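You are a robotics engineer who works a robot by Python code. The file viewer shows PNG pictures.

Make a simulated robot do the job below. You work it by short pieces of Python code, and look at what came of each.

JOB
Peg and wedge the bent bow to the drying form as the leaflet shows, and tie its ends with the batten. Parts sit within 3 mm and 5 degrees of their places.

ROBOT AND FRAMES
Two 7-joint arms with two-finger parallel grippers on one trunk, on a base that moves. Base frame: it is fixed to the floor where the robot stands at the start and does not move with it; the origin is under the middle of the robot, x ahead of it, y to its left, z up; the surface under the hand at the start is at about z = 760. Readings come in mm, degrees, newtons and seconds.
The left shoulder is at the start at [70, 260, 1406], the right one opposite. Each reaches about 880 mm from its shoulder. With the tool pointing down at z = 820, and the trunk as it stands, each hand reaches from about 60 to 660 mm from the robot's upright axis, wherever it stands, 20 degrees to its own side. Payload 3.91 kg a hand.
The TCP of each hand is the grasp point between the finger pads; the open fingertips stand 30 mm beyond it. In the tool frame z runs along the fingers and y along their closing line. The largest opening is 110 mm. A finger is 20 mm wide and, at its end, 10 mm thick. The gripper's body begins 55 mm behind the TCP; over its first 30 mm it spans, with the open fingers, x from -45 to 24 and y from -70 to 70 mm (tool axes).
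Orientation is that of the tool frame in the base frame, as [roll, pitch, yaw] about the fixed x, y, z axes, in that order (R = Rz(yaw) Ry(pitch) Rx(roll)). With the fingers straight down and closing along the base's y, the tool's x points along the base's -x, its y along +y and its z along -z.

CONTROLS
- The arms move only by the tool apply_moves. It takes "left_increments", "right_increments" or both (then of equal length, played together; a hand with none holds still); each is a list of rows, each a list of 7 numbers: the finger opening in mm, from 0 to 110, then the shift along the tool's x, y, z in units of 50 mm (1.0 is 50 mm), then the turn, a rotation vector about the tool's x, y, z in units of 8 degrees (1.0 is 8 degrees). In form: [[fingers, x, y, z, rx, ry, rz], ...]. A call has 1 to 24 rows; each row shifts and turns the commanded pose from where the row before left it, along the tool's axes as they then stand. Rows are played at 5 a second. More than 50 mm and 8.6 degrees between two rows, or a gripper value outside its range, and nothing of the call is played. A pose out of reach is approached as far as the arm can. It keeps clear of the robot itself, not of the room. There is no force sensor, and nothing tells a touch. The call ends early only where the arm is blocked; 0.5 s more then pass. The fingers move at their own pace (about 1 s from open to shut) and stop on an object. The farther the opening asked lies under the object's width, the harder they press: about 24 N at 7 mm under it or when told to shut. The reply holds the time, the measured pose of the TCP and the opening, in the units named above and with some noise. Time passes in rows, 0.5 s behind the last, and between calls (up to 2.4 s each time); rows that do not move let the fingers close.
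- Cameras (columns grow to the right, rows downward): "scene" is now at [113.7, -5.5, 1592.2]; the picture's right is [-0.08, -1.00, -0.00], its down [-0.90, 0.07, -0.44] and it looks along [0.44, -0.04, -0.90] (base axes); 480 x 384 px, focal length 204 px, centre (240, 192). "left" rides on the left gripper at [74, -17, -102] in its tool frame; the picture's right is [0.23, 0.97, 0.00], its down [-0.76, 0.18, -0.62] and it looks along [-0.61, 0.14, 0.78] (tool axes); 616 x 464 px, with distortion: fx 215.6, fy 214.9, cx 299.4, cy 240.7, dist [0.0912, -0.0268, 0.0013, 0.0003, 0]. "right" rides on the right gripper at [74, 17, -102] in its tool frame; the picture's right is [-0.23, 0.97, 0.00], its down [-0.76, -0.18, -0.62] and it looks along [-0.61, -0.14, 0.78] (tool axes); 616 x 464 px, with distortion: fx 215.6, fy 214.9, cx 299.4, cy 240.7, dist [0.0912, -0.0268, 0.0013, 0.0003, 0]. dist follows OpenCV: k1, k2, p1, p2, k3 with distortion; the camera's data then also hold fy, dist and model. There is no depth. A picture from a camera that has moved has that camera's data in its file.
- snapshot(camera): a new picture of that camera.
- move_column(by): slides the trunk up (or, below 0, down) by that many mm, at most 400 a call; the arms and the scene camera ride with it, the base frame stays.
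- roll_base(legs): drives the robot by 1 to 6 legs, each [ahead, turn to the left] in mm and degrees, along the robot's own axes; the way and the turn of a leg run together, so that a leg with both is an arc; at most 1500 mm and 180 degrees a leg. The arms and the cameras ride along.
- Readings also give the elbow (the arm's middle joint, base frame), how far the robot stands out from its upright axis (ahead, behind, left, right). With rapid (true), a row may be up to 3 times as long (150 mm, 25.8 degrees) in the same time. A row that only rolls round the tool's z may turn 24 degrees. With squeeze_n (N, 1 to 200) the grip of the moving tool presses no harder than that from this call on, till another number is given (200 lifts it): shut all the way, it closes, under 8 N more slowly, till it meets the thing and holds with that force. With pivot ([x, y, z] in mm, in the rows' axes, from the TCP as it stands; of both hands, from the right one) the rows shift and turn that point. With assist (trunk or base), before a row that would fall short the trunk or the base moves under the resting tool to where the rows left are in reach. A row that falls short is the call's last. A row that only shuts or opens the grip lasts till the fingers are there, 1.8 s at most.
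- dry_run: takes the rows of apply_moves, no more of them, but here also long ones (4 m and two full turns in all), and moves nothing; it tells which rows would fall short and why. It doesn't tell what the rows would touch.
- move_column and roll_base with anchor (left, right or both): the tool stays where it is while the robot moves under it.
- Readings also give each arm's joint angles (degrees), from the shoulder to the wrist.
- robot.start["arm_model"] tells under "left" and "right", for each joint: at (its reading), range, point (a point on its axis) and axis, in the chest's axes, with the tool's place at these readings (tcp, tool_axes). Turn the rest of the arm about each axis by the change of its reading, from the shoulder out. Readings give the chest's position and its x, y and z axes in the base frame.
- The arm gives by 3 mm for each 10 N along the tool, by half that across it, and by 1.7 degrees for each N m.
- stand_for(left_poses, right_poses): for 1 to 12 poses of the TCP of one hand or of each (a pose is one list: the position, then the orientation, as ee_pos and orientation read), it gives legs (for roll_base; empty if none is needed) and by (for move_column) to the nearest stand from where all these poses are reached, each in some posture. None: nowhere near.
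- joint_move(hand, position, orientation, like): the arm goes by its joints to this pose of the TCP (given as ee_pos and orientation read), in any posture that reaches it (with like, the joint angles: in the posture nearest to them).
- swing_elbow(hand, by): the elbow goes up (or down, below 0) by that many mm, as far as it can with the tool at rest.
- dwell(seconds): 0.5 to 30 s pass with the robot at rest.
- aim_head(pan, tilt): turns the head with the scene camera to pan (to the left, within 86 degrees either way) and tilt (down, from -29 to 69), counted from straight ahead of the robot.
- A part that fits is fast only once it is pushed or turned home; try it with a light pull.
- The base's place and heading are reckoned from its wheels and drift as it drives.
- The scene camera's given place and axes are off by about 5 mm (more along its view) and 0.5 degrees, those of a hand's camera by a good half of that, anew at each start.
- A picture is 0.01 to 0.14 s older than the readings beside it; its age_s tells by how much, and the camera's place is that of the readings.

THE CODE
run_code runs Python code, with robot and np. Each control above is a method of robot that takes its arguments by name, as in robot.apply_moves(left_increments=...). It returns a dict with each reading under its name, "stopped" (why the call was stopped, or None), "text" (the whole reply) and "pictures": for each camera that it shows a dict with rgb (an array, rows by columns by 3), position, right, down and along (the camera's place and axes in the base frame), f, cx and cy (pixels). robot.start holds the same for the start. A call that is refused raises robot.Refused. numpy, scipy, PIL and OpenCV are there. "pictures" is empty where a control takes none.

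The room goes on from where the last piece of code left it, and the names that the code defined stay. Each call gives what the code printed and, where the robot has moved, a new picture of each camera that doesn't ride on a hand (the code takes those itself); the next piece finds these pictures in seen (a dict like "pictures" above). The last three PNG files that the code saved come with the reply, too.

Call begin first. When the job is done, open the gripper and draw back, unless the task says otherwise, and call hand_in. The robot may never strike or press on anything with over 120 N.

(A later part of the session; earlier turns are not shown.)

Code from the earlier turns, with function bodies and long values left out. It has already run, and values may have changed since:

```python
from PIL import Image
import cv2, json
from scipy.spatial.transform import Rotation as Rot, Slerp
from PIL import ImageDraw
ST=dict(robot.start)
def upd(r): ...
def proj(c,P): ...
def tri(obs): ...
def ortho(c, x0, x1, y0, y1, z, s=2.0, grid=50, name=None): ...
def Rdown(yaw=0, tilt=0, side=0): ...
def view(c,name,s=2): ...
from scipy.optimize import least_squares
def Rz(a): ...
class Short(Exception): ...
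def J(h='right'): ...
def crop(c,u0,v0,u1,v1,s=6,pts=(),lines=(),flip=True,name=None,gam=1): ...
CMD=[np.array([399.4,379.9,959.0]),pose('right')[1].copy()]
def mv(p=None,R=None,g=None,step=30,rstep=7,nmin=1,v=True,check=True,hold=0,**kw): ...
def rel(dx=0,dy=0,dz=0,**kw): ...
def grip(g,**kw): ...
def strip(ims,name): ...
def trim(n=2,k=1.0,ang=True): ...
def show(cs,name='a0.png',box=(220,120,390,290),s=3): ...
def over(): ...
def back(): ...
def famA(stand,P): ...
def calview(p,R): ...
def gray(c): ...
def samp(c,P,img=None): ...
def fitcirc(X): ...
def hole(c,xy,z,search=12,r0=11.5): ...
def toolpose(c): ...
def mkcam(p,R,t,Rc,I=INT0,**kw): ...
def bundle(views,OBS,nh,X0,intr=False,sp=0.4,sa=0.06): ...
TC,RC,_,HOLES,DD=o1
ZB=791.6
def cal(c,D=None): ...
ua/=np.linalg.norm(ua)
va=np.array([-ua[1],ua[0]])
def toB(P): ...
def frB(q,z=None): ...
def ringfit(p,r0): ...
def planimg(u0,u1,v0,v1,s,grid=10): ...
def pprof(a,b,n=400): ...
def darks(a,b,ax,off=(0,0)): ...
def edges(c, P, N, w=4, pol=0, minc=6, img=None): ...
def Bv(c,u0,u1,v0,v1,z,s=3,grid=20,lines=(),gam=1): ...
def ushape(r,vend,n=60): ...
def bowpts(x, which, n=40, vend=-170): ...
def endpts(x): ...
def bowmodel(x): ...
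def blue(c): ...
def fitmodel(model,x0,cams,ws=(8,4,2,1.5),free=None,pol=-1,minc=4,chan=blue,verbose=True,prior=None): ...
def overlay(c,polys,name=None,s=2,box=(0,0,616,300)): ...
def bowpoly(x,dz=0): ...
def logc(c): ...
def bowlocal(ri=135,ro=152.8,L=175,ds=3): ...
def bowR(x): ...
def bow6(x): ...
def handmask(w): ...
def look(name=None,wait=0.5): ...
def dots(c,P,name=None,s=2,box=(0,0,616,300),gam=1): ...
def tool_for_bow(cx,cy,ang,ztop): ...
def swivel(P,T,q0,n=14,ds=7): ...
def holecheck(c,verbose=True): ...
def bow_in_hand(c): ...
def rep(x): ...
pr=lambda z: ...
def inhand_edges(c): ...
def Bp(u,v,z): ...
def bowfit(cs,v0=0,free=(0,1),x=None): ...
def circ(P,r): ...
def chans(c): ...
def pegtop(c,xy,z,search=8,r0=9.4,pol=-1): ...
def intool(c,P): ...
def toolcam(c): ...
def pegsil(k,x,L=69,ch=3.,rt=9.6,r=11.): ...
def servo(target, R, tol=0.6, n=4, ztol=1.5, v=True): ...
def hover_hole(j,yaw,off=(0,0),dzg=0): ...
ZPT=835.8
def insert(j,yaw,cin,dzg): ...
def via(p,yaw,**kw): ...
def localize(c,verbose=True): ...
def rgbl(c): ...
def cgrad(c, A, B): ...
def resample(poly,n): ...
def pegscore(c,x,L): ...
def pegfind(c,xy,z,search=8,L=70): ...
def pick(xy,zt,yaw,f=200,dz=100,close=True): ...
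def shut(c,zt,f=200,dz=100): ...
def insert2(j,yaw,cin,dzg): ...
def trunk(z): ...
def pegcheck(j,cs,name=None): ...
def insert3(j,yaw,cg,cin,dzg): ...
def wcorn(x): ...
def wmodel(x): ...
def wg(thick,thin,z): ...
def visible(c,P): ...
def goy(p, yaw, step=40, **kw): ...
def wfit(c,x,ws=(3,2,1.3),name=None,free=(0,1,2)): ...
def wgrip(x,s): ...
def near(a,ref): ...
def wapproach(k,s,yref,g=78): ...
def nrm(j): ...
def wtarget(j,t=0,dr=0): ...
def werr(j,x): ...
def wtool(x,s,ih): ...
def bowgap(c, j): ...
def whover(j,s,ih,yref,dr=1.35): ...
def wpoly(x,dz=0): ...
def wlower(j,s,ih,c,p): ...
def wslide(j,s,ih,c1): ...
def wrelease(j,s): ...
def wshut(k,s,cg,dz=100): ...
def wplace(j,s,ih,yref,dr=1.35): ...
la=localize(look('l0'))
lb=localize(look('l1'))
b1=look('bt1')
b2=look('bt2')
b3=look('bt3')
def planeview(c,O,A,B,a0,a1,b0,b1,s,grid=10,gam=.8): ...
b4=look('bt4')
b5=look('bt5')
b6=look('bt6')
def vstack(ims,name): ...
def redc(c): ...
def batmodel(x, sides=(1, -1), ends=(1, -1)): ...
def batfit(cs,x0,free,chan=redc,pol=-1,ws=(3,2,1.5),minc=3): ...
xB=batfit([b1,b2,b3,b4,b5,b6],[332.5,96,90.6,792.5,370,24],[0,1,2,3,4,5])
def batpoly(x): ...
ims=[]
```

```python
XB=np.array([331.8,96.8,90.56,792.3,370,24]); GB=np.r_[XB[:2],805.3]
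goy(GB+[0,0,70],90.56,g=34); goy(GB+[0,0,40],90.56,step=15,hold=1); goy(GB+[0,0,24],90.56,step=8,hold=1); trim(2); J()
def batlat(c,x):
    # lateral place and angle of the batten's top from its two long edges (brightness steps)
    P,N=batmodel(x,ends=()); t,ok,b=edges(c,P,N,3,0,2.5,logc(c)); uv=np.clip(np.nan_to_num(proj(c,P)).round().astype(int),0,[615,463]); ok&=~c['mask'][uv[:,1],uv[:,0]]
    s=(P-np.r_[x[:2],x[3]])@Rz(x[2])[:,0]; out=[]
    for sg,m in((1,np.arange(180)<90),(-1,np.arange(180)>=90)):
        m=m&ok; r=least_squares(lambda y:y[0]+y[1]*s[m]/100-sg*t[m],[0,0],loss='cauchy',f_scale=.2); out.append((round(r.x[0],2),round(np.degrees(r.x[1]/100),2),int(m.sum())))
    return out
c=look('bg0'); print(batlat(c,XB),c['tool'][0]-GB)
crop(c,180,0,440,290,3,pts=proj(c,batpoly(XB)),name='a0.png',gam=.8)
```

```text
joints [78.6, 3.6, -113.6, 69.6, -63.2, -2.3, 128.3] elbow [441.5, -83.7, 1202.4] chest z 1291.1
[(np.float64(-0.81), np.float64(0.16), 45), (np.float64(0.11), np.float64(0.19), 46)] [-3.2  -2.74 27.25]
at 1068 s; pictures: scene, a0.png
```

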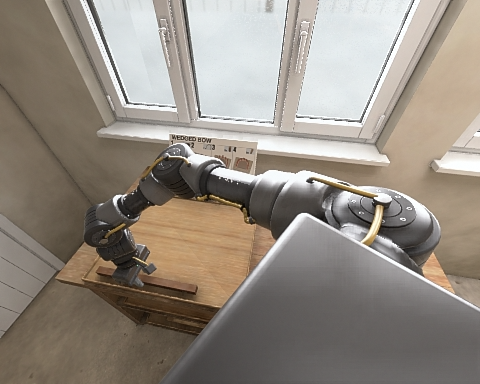

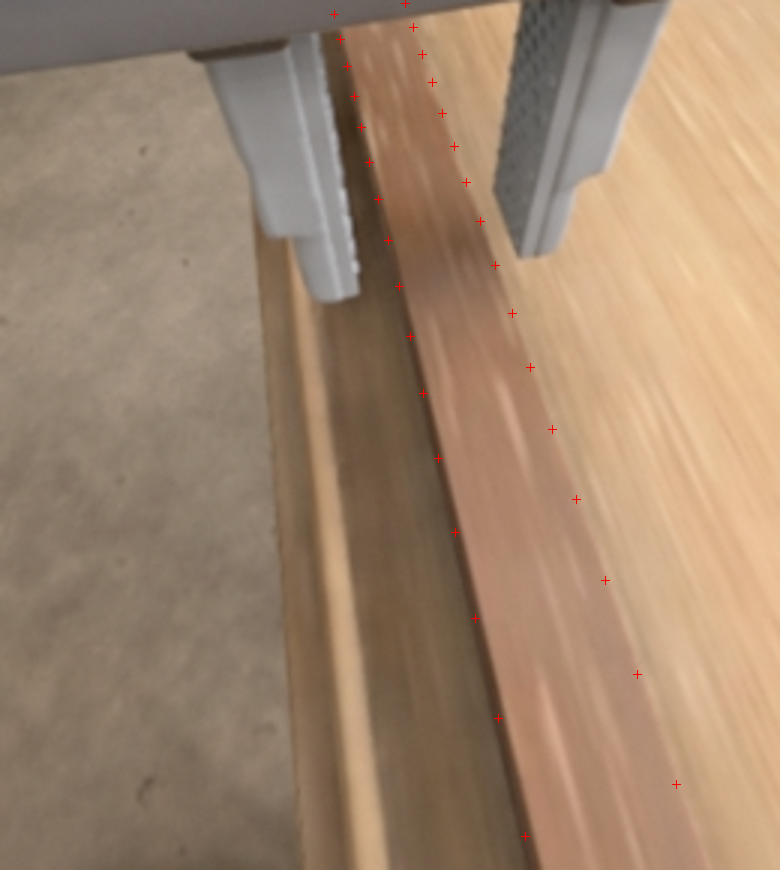

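```python
XB[0]+=0.35; XB[2]+=0.12; GB=np.r_[XB[:2],805.3]; yb=XB[2]
goy(GB+[0,0,20],yb,step=4,hold=2); c=look(); e=GB+[0,0,20]-c['tool'][0]; print(e)
assert np.linalg.norm(e)<3
mv(CMD[0]+e*.8+[0,0,-20],step=5,hold=2); c=look('bg1'); print(c['tool'][0]-GB,batlat(c,XB))
e=GB-c['tool'][0]
if np.linalg.norm(e)>1: mv(CMD[0]+e*.8,hold=2); c=look('bg1'); print(c['tool'][0]-GB,batlat(c,XB))
grip(28); c1=look('bg2'); grip(0,squeeze_n=200); c2=look('bg3'); print(c1['tool'][0]-GB,c2['tool'][0]-GB)
assert 21<ST['right_gripper_width']<25.5
PG=np.mean([k['tool'][0] for k in(c,c1,c2)],0); print('grip offset',PG-GB)
rel(dz=25,step=6,hold=1); c3=look('bg4')
strip([crop(k,200,0,420,290,2,gam=.8) for k in(c,c2,c3)],'a0.png')
```

```text
[ 1.05 -0.41 -0.48]
at [334.   96.5 804.6] err [ 1.01  0.03 -0.32] ang [ 0.2  -0.2   0.32] w 34.7
[ 1.63 -0.3  -0.36] [(np.float64(-1.04), np.float64(0.04), 25), (np.float64(-0.23), np.float64(-0.01), 36)]
at [332.4  96.2 805.5] err [ 0.71 -0.51  0.3 ] ang [ 0.2  -0.2   0.32] w 34.7
[ 0.31 -0.23  0.27] [(np.float64(-0.52), np.float64(0.15), 34), (np.float64(0.24), np.float64(-0.03), 32)]
grip 27.8
grip 23.6
[ 0.2  -0.04  0.06] [0.2  0.16 0.01]
grip offset [ 0.24 -0.04  0.11]
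at [332.   97.9 830.2] err [ 0.31  1.19 -0.  ] ang [ 0.2  -0.2   0.32] w 23.6
at 1076 s; pictures: scene, a0.png
```

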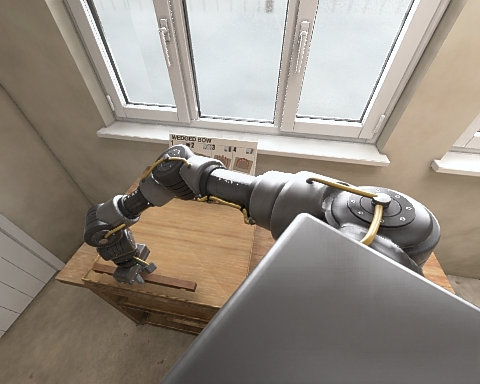

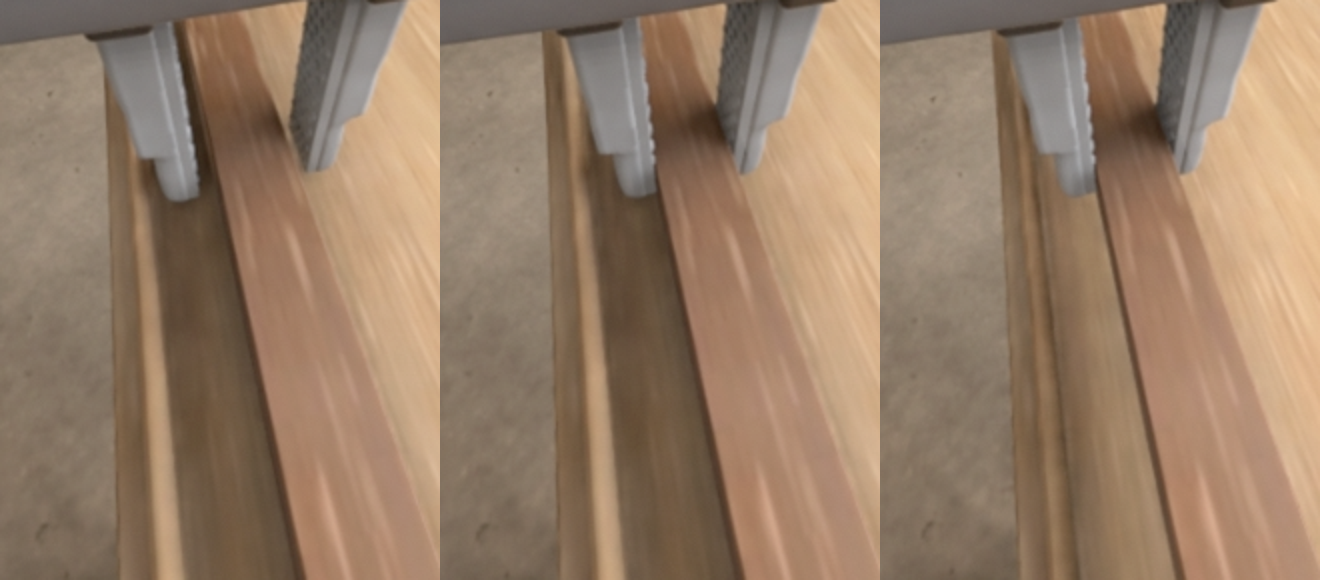

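```python
rel(dz=85,step=20,v=False)
goy([500,-80,920],110,step=30); goy([600,-300,920],150,step=30); J()
UY=np.degrees(np.arctan2(ua[1],ua[0]))%360; print(UY)
TB=np.r_[frB([-0.4,-155])[0],846.6]
goy(TB+[0,0,75],UY,step=30,hold=1); J(); c=localize(look('bh0')); print(c['tool'][0]-TB)
goy(TB+[0,0,45],UY,step=12,hold=1); trim(2,.8)
goy(TB+[0,0,25],UY,step=8,hold=2); c=localize(look('bh1')); print(c['tool'][0]-TB); J()
view(c,'a0.png')
```

```text
joints [95.5, 80.9, -121.8, 119.9, -66.4, -12.3, 37.1] elbow [634.4, -508.3, 1282.8] chest z 1292.3
182.7317799541541
joints [93.5, 106.9, -114.8, 108.6, -69.8, -7.9, -31.1] elbow [549.3, -658.3, 1269.0] chest z 1289.6
 marks [12] shift [-0.25  0.11  0.09 -0.    0.01 -0.02] res 0.05
[ 1.4  -0.41 74.18]
 no holes seen
[ 0.32  1.79 24.89]
joints [90.9, 102.5, -125.3, 104.9, -56.4, -8.7, -31.8] elbow [567.5, -638.2, 1270.9] chest z 1289.6
at 1088 s; pictures: scene, a0.png
```

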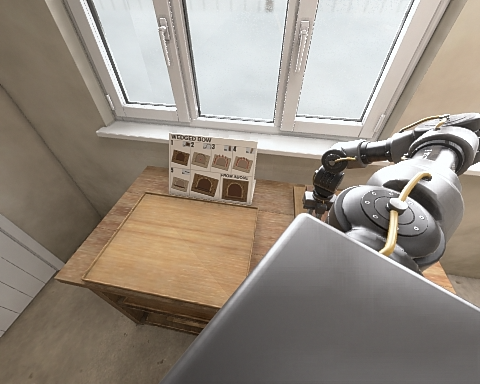

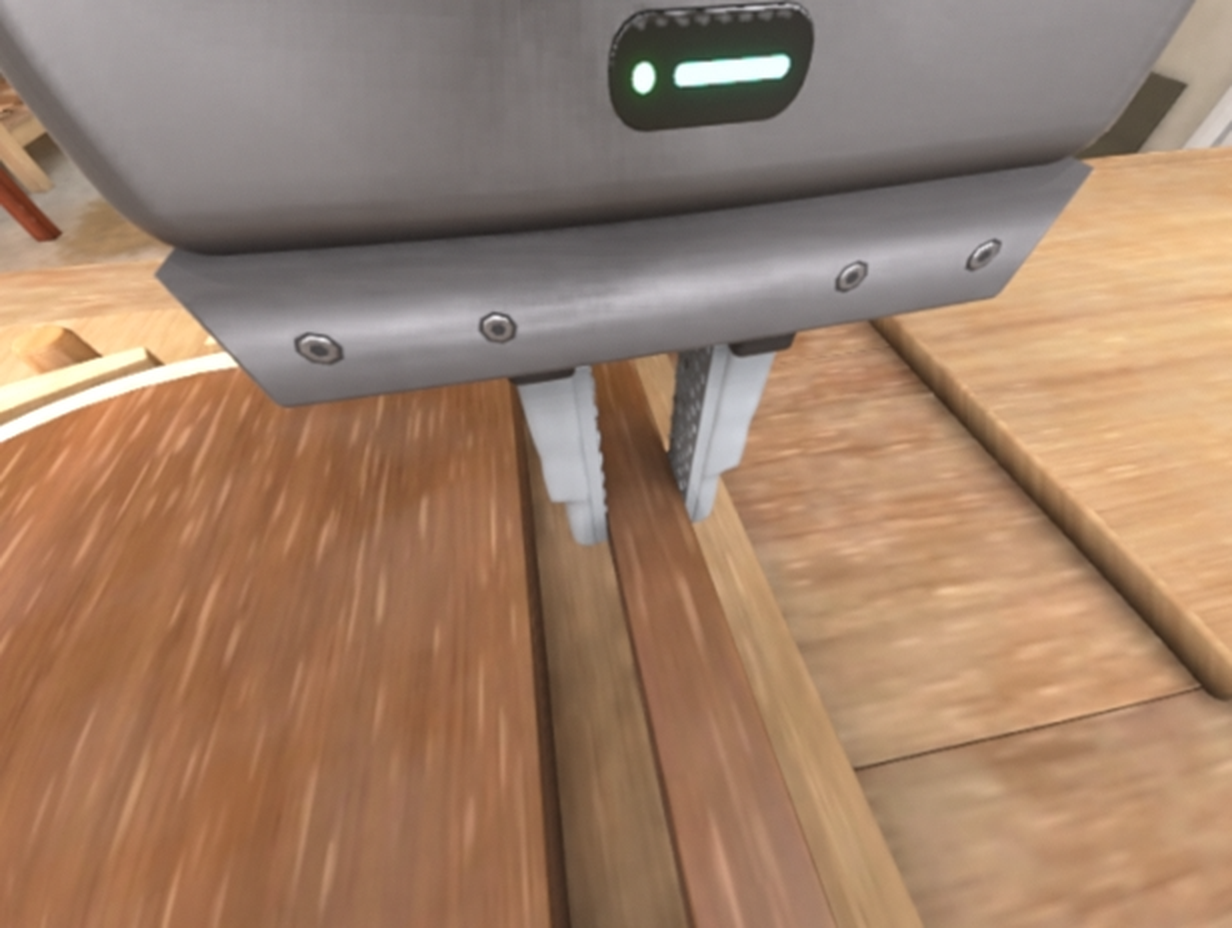

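```python
def Berr(c,T): d=c['tool'][0]-T; return np.r_[d[:2]@ua,d[:2]@va,d[2]]
def angerr(c): return np.degrees(Rot.from_matrix(c['tool'][1]@Rdown(UY).T).as_rotvec())
mv(CMD[0]+[0,-1.3,-4],step=2,hold=2,v=False); ca=look(wait=0)
rel(dz=-3,step=1.5,hold=2,v=False); cb=look(wait=0)
ea,eb=Berr(ca,TB),Berr(cb,TB); print(ea,eb,angerr(cb)); e=(ea+eb)/2
mv(CMD[0]-np.r_[e[0]*ua+e[1]*va,3],step=1.5,hold=2,v=False); c=look(wait=0); print(Berr(c,TB),angerr(c))
bz=np.mean([CMD[0][2]-c['tool'][0][2],CMD[0][2]+3-cb['tool'][0][2],CMD[0][2]+6-ca['tool'][0][2]]); print(bz)
for zz in(11,8,5):
    mv(np.r_[CMD[0][:2],TB[2]+zz+bz],step=1.5,hold=2,v=False); c=look(wait=0); e=Berr(c,TB); print(zz,e,angerr(c))
    if e[2]-zz>2.5: break
strip([crop(k,200,0,420,290,2,gam=.8) for k in(ca,c)],'a0.png')
```

```text
[-0.12 -1.33 21.99] [-0.35 -1.12 19.22] [ 0.04 -0.15  0.  ]
[-0.29  1.32 16.66] [ 0.01 -0.16  0.02]
-1.2892737344177476
11 [ 0.57  0.97 10.13] [ 0.01 -0.13  0.01]
8 [-0.4   1.93  7.42] [-0.03 -0.14 -0.02]
5 [-0.03  0.77  4.45] [ 0.03 -0.17 -0.  ]
at 1095 s; pictures: scene, a0.png
```

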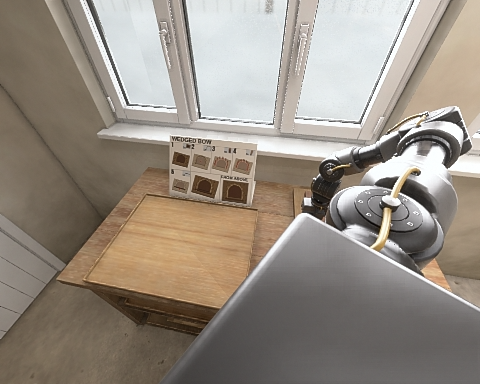

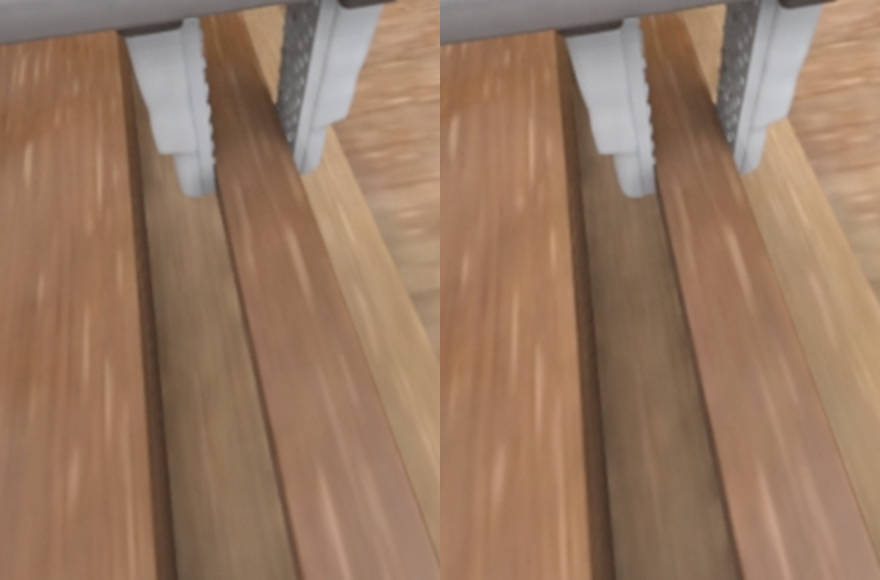

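```python
mv(CMD[0]-np.r_[1.0*va,2],step=1,hold=2,v=False); c=look(wait=0); print(Berr(c,TB))
for zz in(0,-3):
    mv(np.r_[CMD[0][:2],TB[2]+zz+bz],step=1.5,hold=2,v=False); c=look(wait=0); e=Berr(c,TB); print(zz,e,angerr(c))
mv(np.r_[CMD[0][:2],TB[2]+e[2]+bz-0.5],hold=1,v=False)
grip(29); grip(38); rel(dz=40,step=10,v=False); rel(dz=70,v=False,g=100)
goy([660,-450,1000],92); f0=localize(look('f0')); J()
view(f0,'a0.png'); Bv(f0,-240,240,-215,-40,833.6,3,20,[[(-185,-143),(185,-143),(185,-167),(-185,-167),(-185,-143)]]).save('a1.png')
```

```text
[-0.41 -0.43  2.63]
0 [ 0.17 -0.48  0.45] [ 0.04 -0.1  -0.04]
-3 [ 0.16 -0.57  0.36] [ 0.03 -0.17 -0.04]
grip 29.4
grip 37.5
 marks ['p0', 9, 10, 14] shift [-0.22  0.07 -0.75 -0.01 -0.03  0.08] res 0.87
joints [69.4, 105.9, -87.5, 115.2, -71.8, -2.5, 68.0] elbow [557.9, -646.5, 1339.9] chest z 1313.2
at 1106 s; pictures: scene, a0.png, a1.png
```

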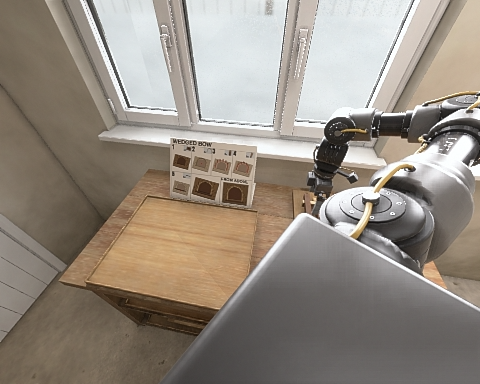

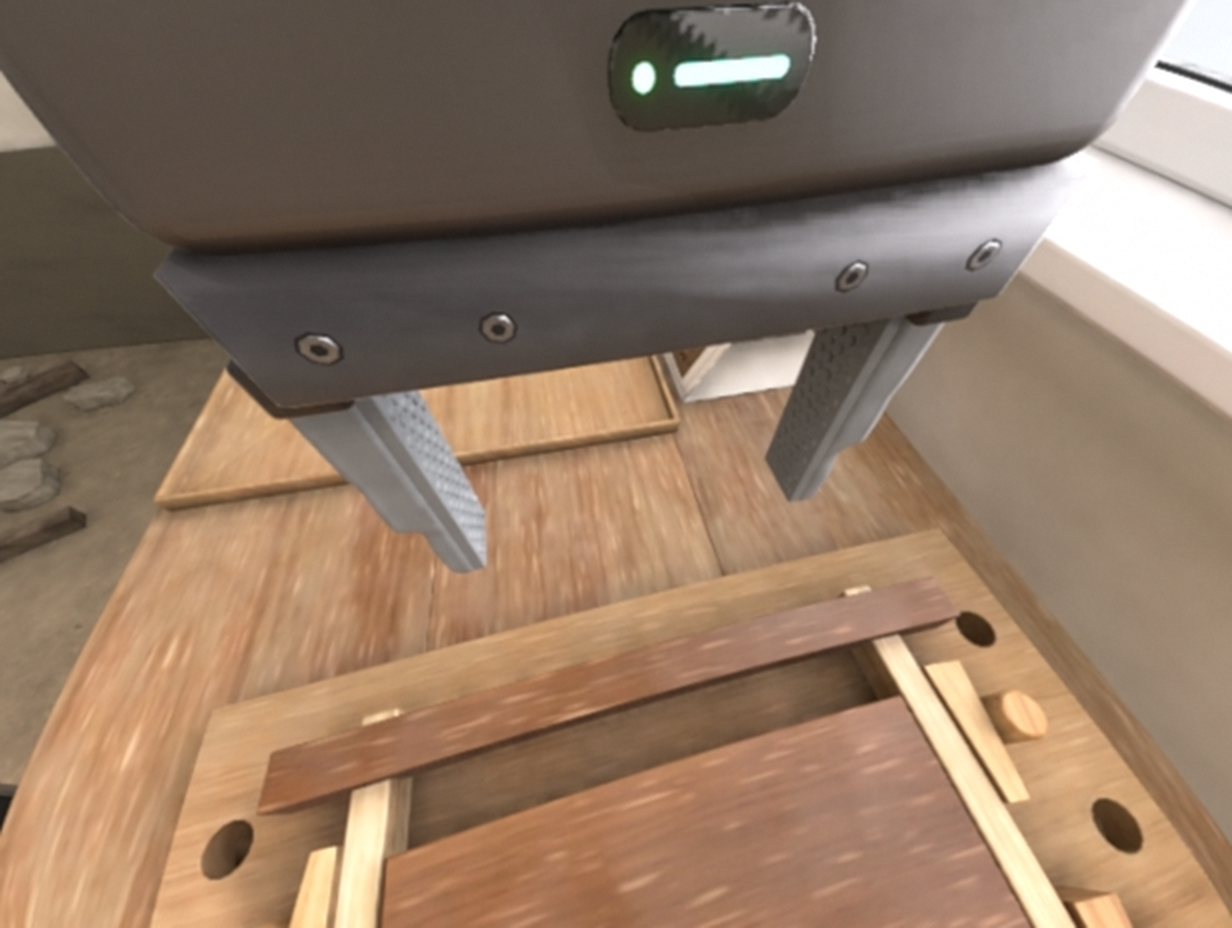

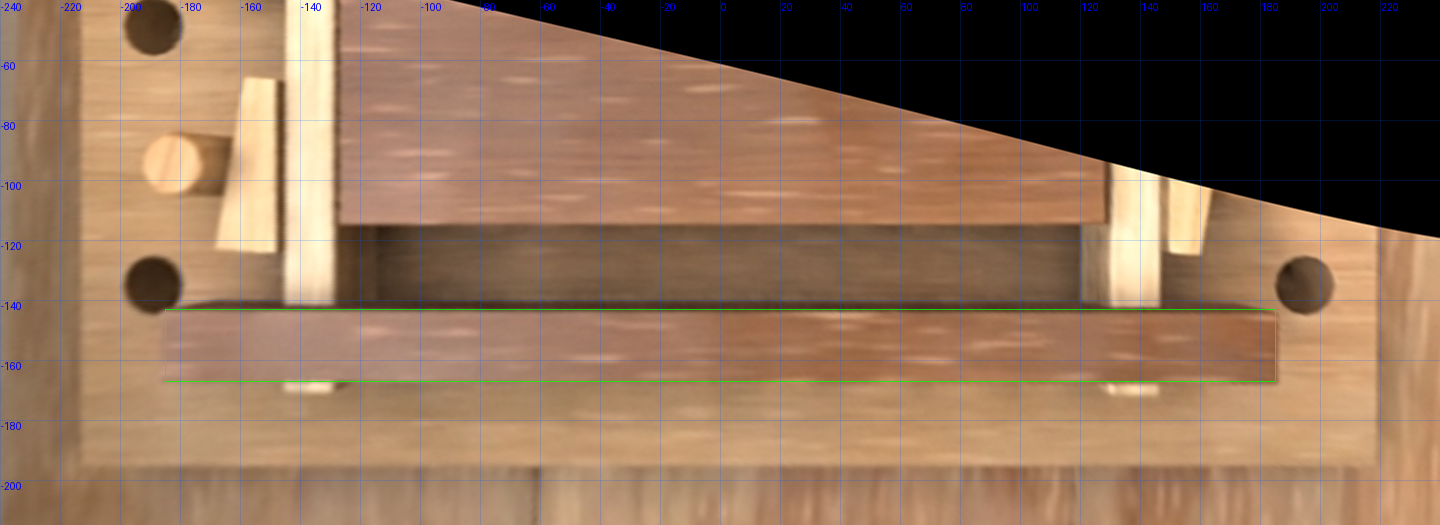

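```python
trunk(1270)
FV=[f0]
for p,y in [([660,-640,1040],92),([700,-700,1000],60),([700,-640,1000],0),([720,-580,980],20),([640,-640,1000],180),([620,-700,990],230),([680,-720,1000],272),([680,-500,950],272),([560,-560,980],200)]:
    try: goy(p,y,hold=1)
    except Short as e: print(p,str(e)[:120]); continue
    c=localize(look(),verbose=False); FV.append(c); print(p,y,c['nh'],end='; ')
print()
for j in range(9):
    cs=[c for c in FV if visible(c,wmodel(wtarget(j))[0]) and np.linalg.norm(c['position'][:2]-HOLES[j][:2])<260]
    x=fitmodel(wmodel,wtarget(j),cs,ws=(2.5,1.8,1.3),free=[0,1,2,3],minc=2.5,chan=logc,verbose=False)
    obs=[]
    for c in FV:
        P=np.r_[HOLES[j][:2],ZPT]
        if not visible(c,circ(P,12)) or np.linalg.norm(c['position'][:2]-P[:2])>260: continue
        o=pegfind(c,P,ZPT,3,L=44)
        if o[2]>=30 and o[3]<0.35: obs.append((c,proj(c,np.r_[o[0],ZPT])[0]))
    Pp=tri(obs)[0]-P if len(obs)>1 else None
    print(j,'wedge t,r,ang',werr(j,x),'top above board %.1f'%(x[3]-ZB),len(cs),'views | peg top off',Pp,len(obs))
XBOW=bowfit(FV,0,(0,1,2,3))
xf=batfit(FV,np.r_[frB([0,-155])[0],UY,833.6,371,25.5],[0,1,2,3]); print(toB(xf[:2]),xf[2]-UY,xf[3]-ZB)
Bv(FV[1],-260,260,-215,215,825,2,0).save('a0.png'); view(FV[8],'a1.png')
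```

```text
joints [71.1, 107.4, -79.7, 117.1, -80.4, 1.2, 69.2] elbow [552.8, -652.6, 1302.6] chest z 1273.2
[660, -640, 1040] 92 6; [700, -700, 1000] 60 5; [700, -640, 1000] 0 3; [720, -580, 980] 20 5; [640, -640, 1000] 180 4; [620, -700, 990] 230 6; [680, -720, 1000] 272 2; [680, -500, 950] 272 3; [560, -560, 980] 200 4; 
0 wedge t,r,ang [ 0.45 -0.07 -0.16] top above board 33.9 3 views | peg top off [-0.57 -0.12  0.74] 3
1 wedge t,r,ang [ 0.48  0.21 -0.7 ] top above board 33.9 4 views | peg top off [-0.57 -0.15  1.25] 4
2 wedge t,r,ang [ 0.13 -0.29  0.38] top above board 34.3 4 views | peg top off [-0.13  0.67  0.89] 3
3 wedge t,r,ang [-0.15 -0.24 -0.04] top above board 33.8 4 views | peg top off [-0.71  0.19  1.48] 3
4 wedge t,r,ang [ 0.15  0.5  -0.01] top above board 34.2 6 views | peg top off [-0.52  0.31  2.03] 4
5 wedge t,r,ang [-0.25  0.11  0.59] top above board 34.2 4 views | peg top off [ 0.28 -0.65  0.45] 4
6 wedge t,r,ang [-0.43 -0.05  0.18] top above board 34.8 2 views | peg top off None 0
7 wedge t,r,ang [0.57 0.38 0.37] top above board 33.7 5 views | peg top off [ 0.55 -0.06  0.66] 4
8 wedge t,r,ang [ 0.2  -0.21 -0.  ] top above board 34.1 2 views | peg top off [0.65 0.33 1.29] 2
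  bow in board frame [0.06 0.28] dang -0.24 z 821.4 tilt [0. 0.]
batten [ 662.15 -470.66  182.65  834.23  371.     25.5 ] n [(77, 19, 0), (66, 0, 0), (28, 19, 0), (46, 0, 0), (41, 0, 0), (56, 15, 0), (25, 19, 0), (0, 0, 0), (84, 19, 9), (44, 11, 0)] med 0.23
[[  -0.01 -155.03]] -0.07966463748124397 42.63102859650576
at 1132 s; pictures: scene, a0.png, a1.png
```

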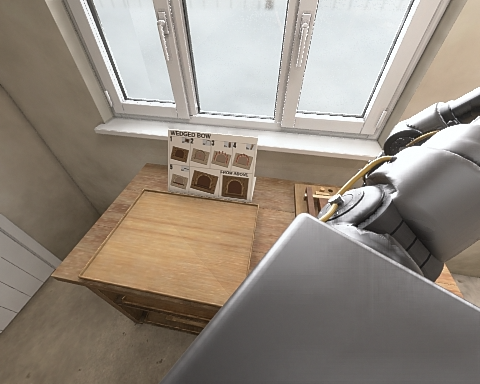

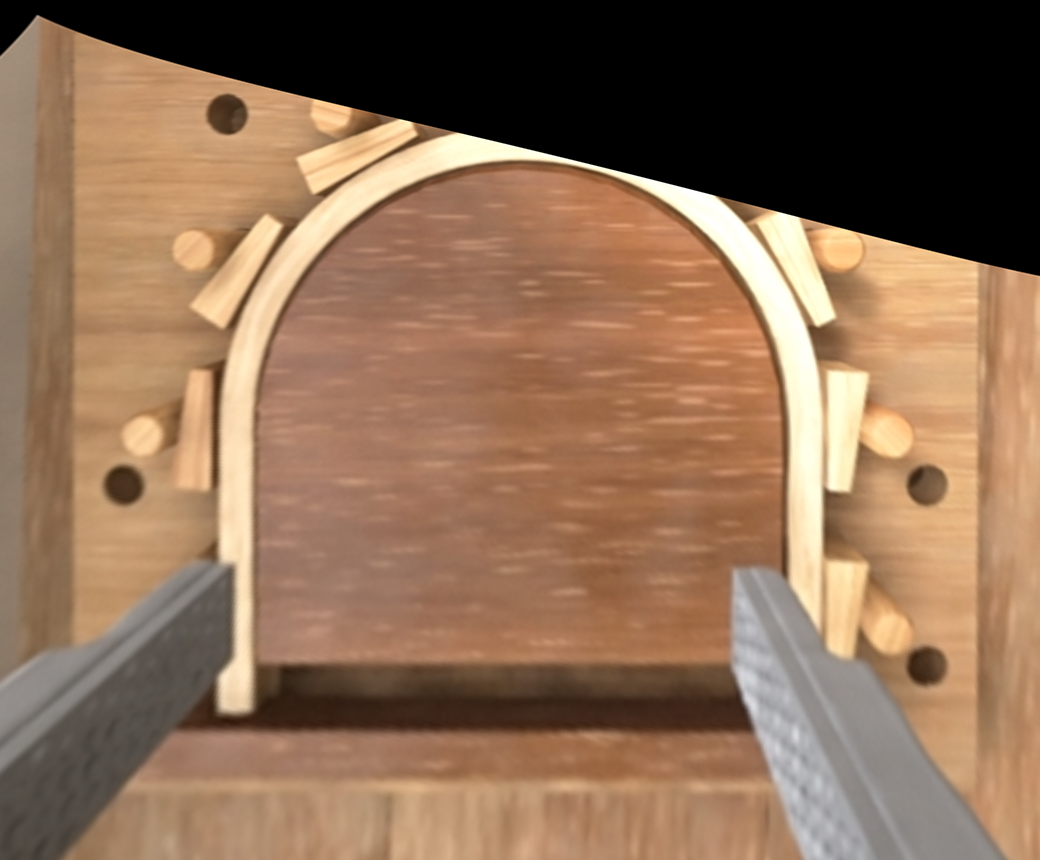

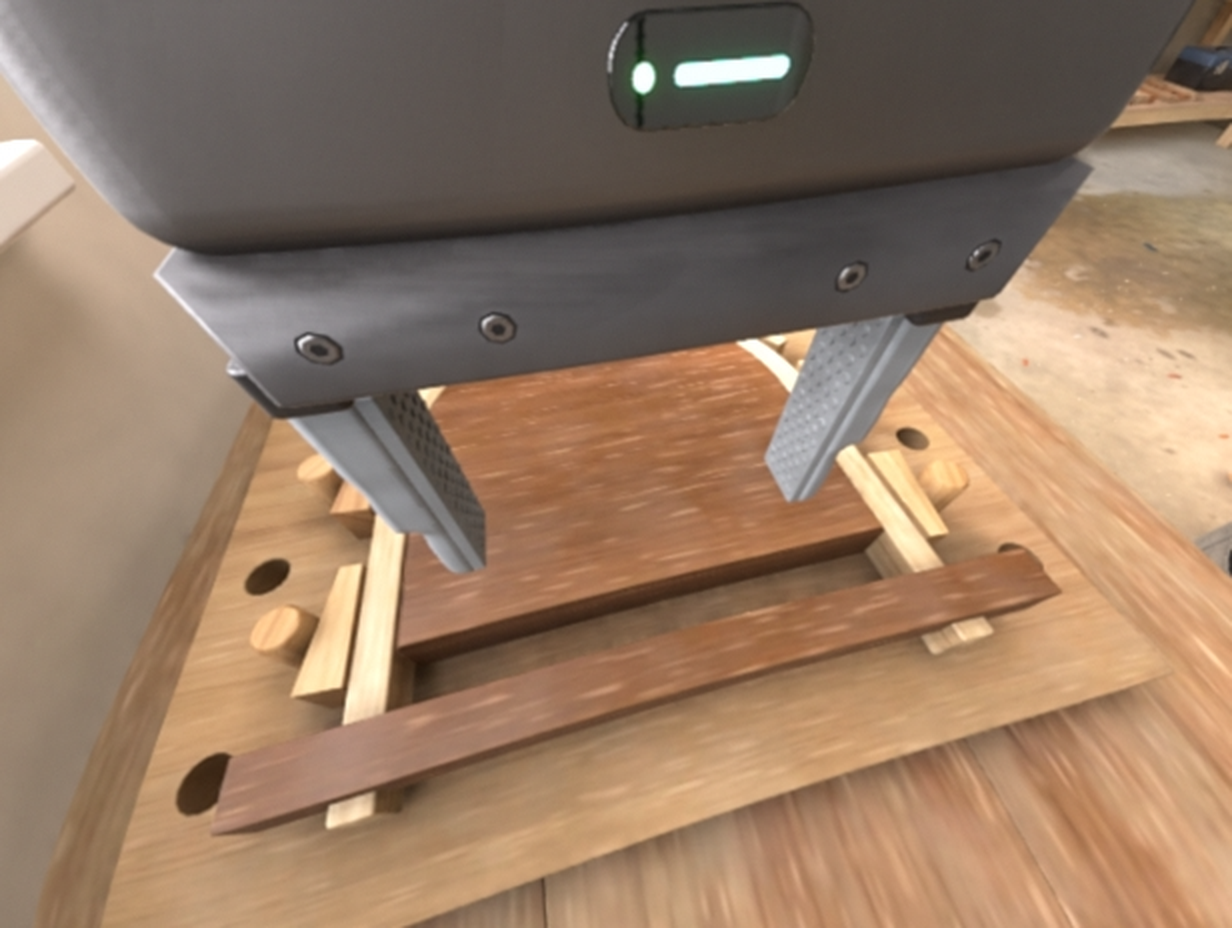

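```python
goy([600,-650,950],110); trunk(1225)
def probe(j,yaw):
    T=np.r_[HOLES[j][:2],866.6]
    goy(T+[0,0,45],yaw,g=0); goy(T+[0,0,12],yaw,step=10,hold=1); c,e=servo(T+[0,0,12],Rdown(yaw),tol=1.2,n=2,v=False)
    b=CMD[0][2]-c['tool'][0][2]; out=[]
    for zz in(3,-2,-4):
        mv(np.r_[CMD[0][:2],T[2]+zz+b],step=2,hold=2,v=False); c=localize(look(wait=0),verbose=False); out.append((zz,round(c['tool'][0][2]-30-ZB,2),c['nh']))
    print('peg',j,'asked / tip above board / marks',out); rel(dz=45,step=12,v=False)
probe(6,35); probe(5,62); probe(4,90)
trunk(1195); probe(3,115)
```

```text
joints [40.3, 132.9, -99.6, 114.9, -33.6, 11.4, 26.0] elbow [449.8, -688.2, 1401.2] chest z 1224.8
peg 6 asked / tip above board / marks [(3, np.float64(47.45), 3), (-2, np.float64(43.17), 4), (-4, np.float64(43.15), 4)]
peg 5 asked / tip above board / marks [(3, np.float64(47.4), 3), (-2, np.float64(43.34), 3), (-4, np.float64(42.65), 4)]
peg 4 asked / tip above board / marks [(3, np.float64(48.42), 2), (-2, np.float64(43.35), 3), (-4, np.float64(43.37), 2)]
joints [42.5, 121.5, -118.7, 75.6, -21.4, 36.1, 32.6] elbow [501.6, -684.5, 1317.5] chest z 1197.9
peg 3 asked / tip above board / marks [(3, np.float64(47.97), 2), (-2, np.float64(43.37), 2), (-4, np.float64(43.26), 2)]
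at 1173 s; pictures: scene
```

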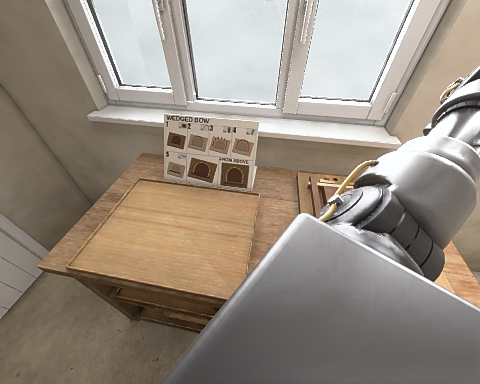

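```python
goy([720,-700,980],100,g=110); trunk(1290)
goy([675,-720,1080],92,hold=1); ca=localize(look(),verbose=False)
goy([675,-600,1080],272,hold=1); cb=localize(look(),verbose=False)
for j in range(9):
    cs=[c for c in(ca,cb) if visible(c,wmodel(wtarget(j))[0])]
    if cs:
        x0=wtarget(j); x0[3]=ZB+34; x=fitmodel(wmodel,x0,cs,ws=(3,2),free=[0,1,2],minc=2.5,chan=logc,verbose=False); print(j,werr(j,x),len(cs))
strip([Bv(c,-260,260,-215,215,825,1.4,0) for c in(ca,cb)],'a0.png')
goy([620,-400,1080],150); goy([520,-200,1080],100); J(); print(ST['right_gripper_width'],ST['left_gripper_width'],ST['left_ee_pos'])
upd(robot.aim_head(pan=-65,tilt=42))
```

```text
joints [31.5, 117.2, -101.2, 83.4, -24.5, 29.4, 33.5] elbow [535.6, -646.9, 1406.5] chest z 1285.8
0 [-0.57  1.08 -0.23] 1
1 [ 0.5   0.61 -1.1 ] 2
2 [0.09 0.26 0.64] 1
3 [-0.23 -0.04  0.19] 2
4 [ 0.06  0.78 -0.01] 2
5 [-0.54  0.36  0.53] 2
6 [-0.43  0.58  0.24] 2
7 [0.38 0.21 0.52] 1
8 [ 0.35 -0.18 -0.01] 1
joints [-35.6, 135.9, 18.5, 135.2, -47.1, 8.4, 121.7] elbow [580.3, -366.1, 1500.4] chest z 1289.3
109.8 109.9 [-53.5, 176.9, 936.9]
at 1192 s; pictures: scene, a0.png
```

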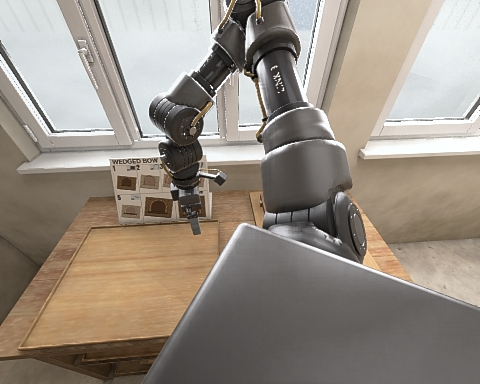

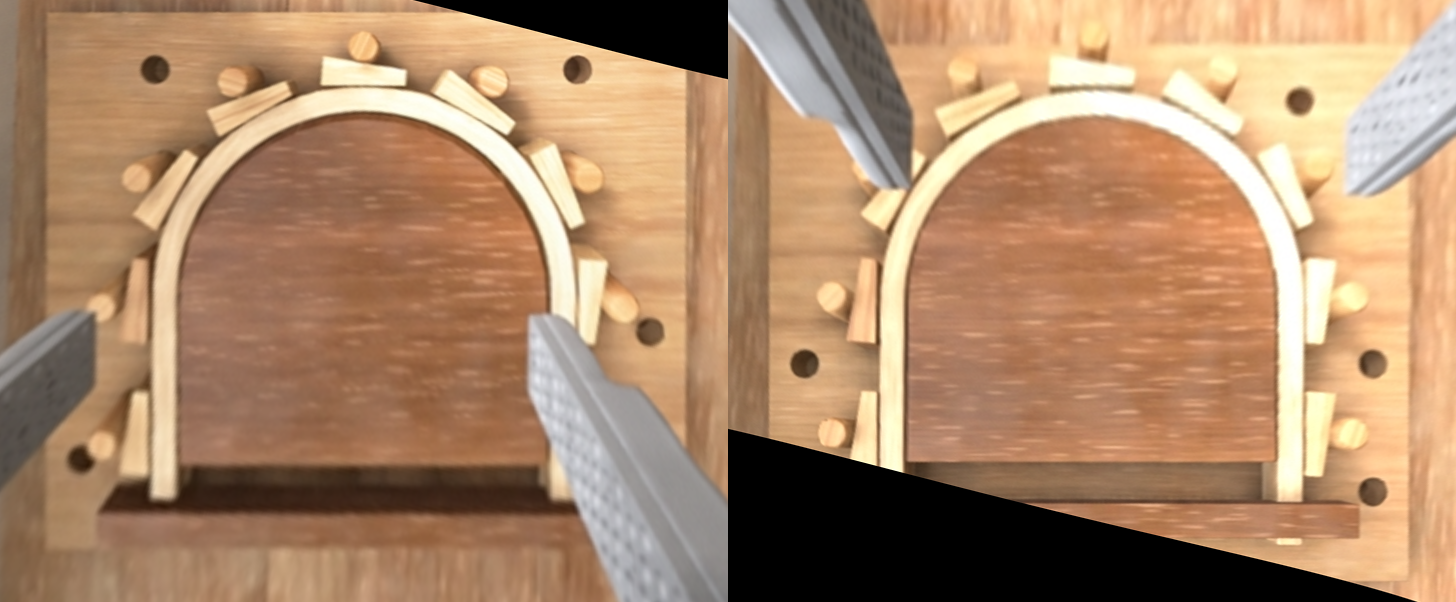

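Request:
hand_in()

```text
Handed in.
```

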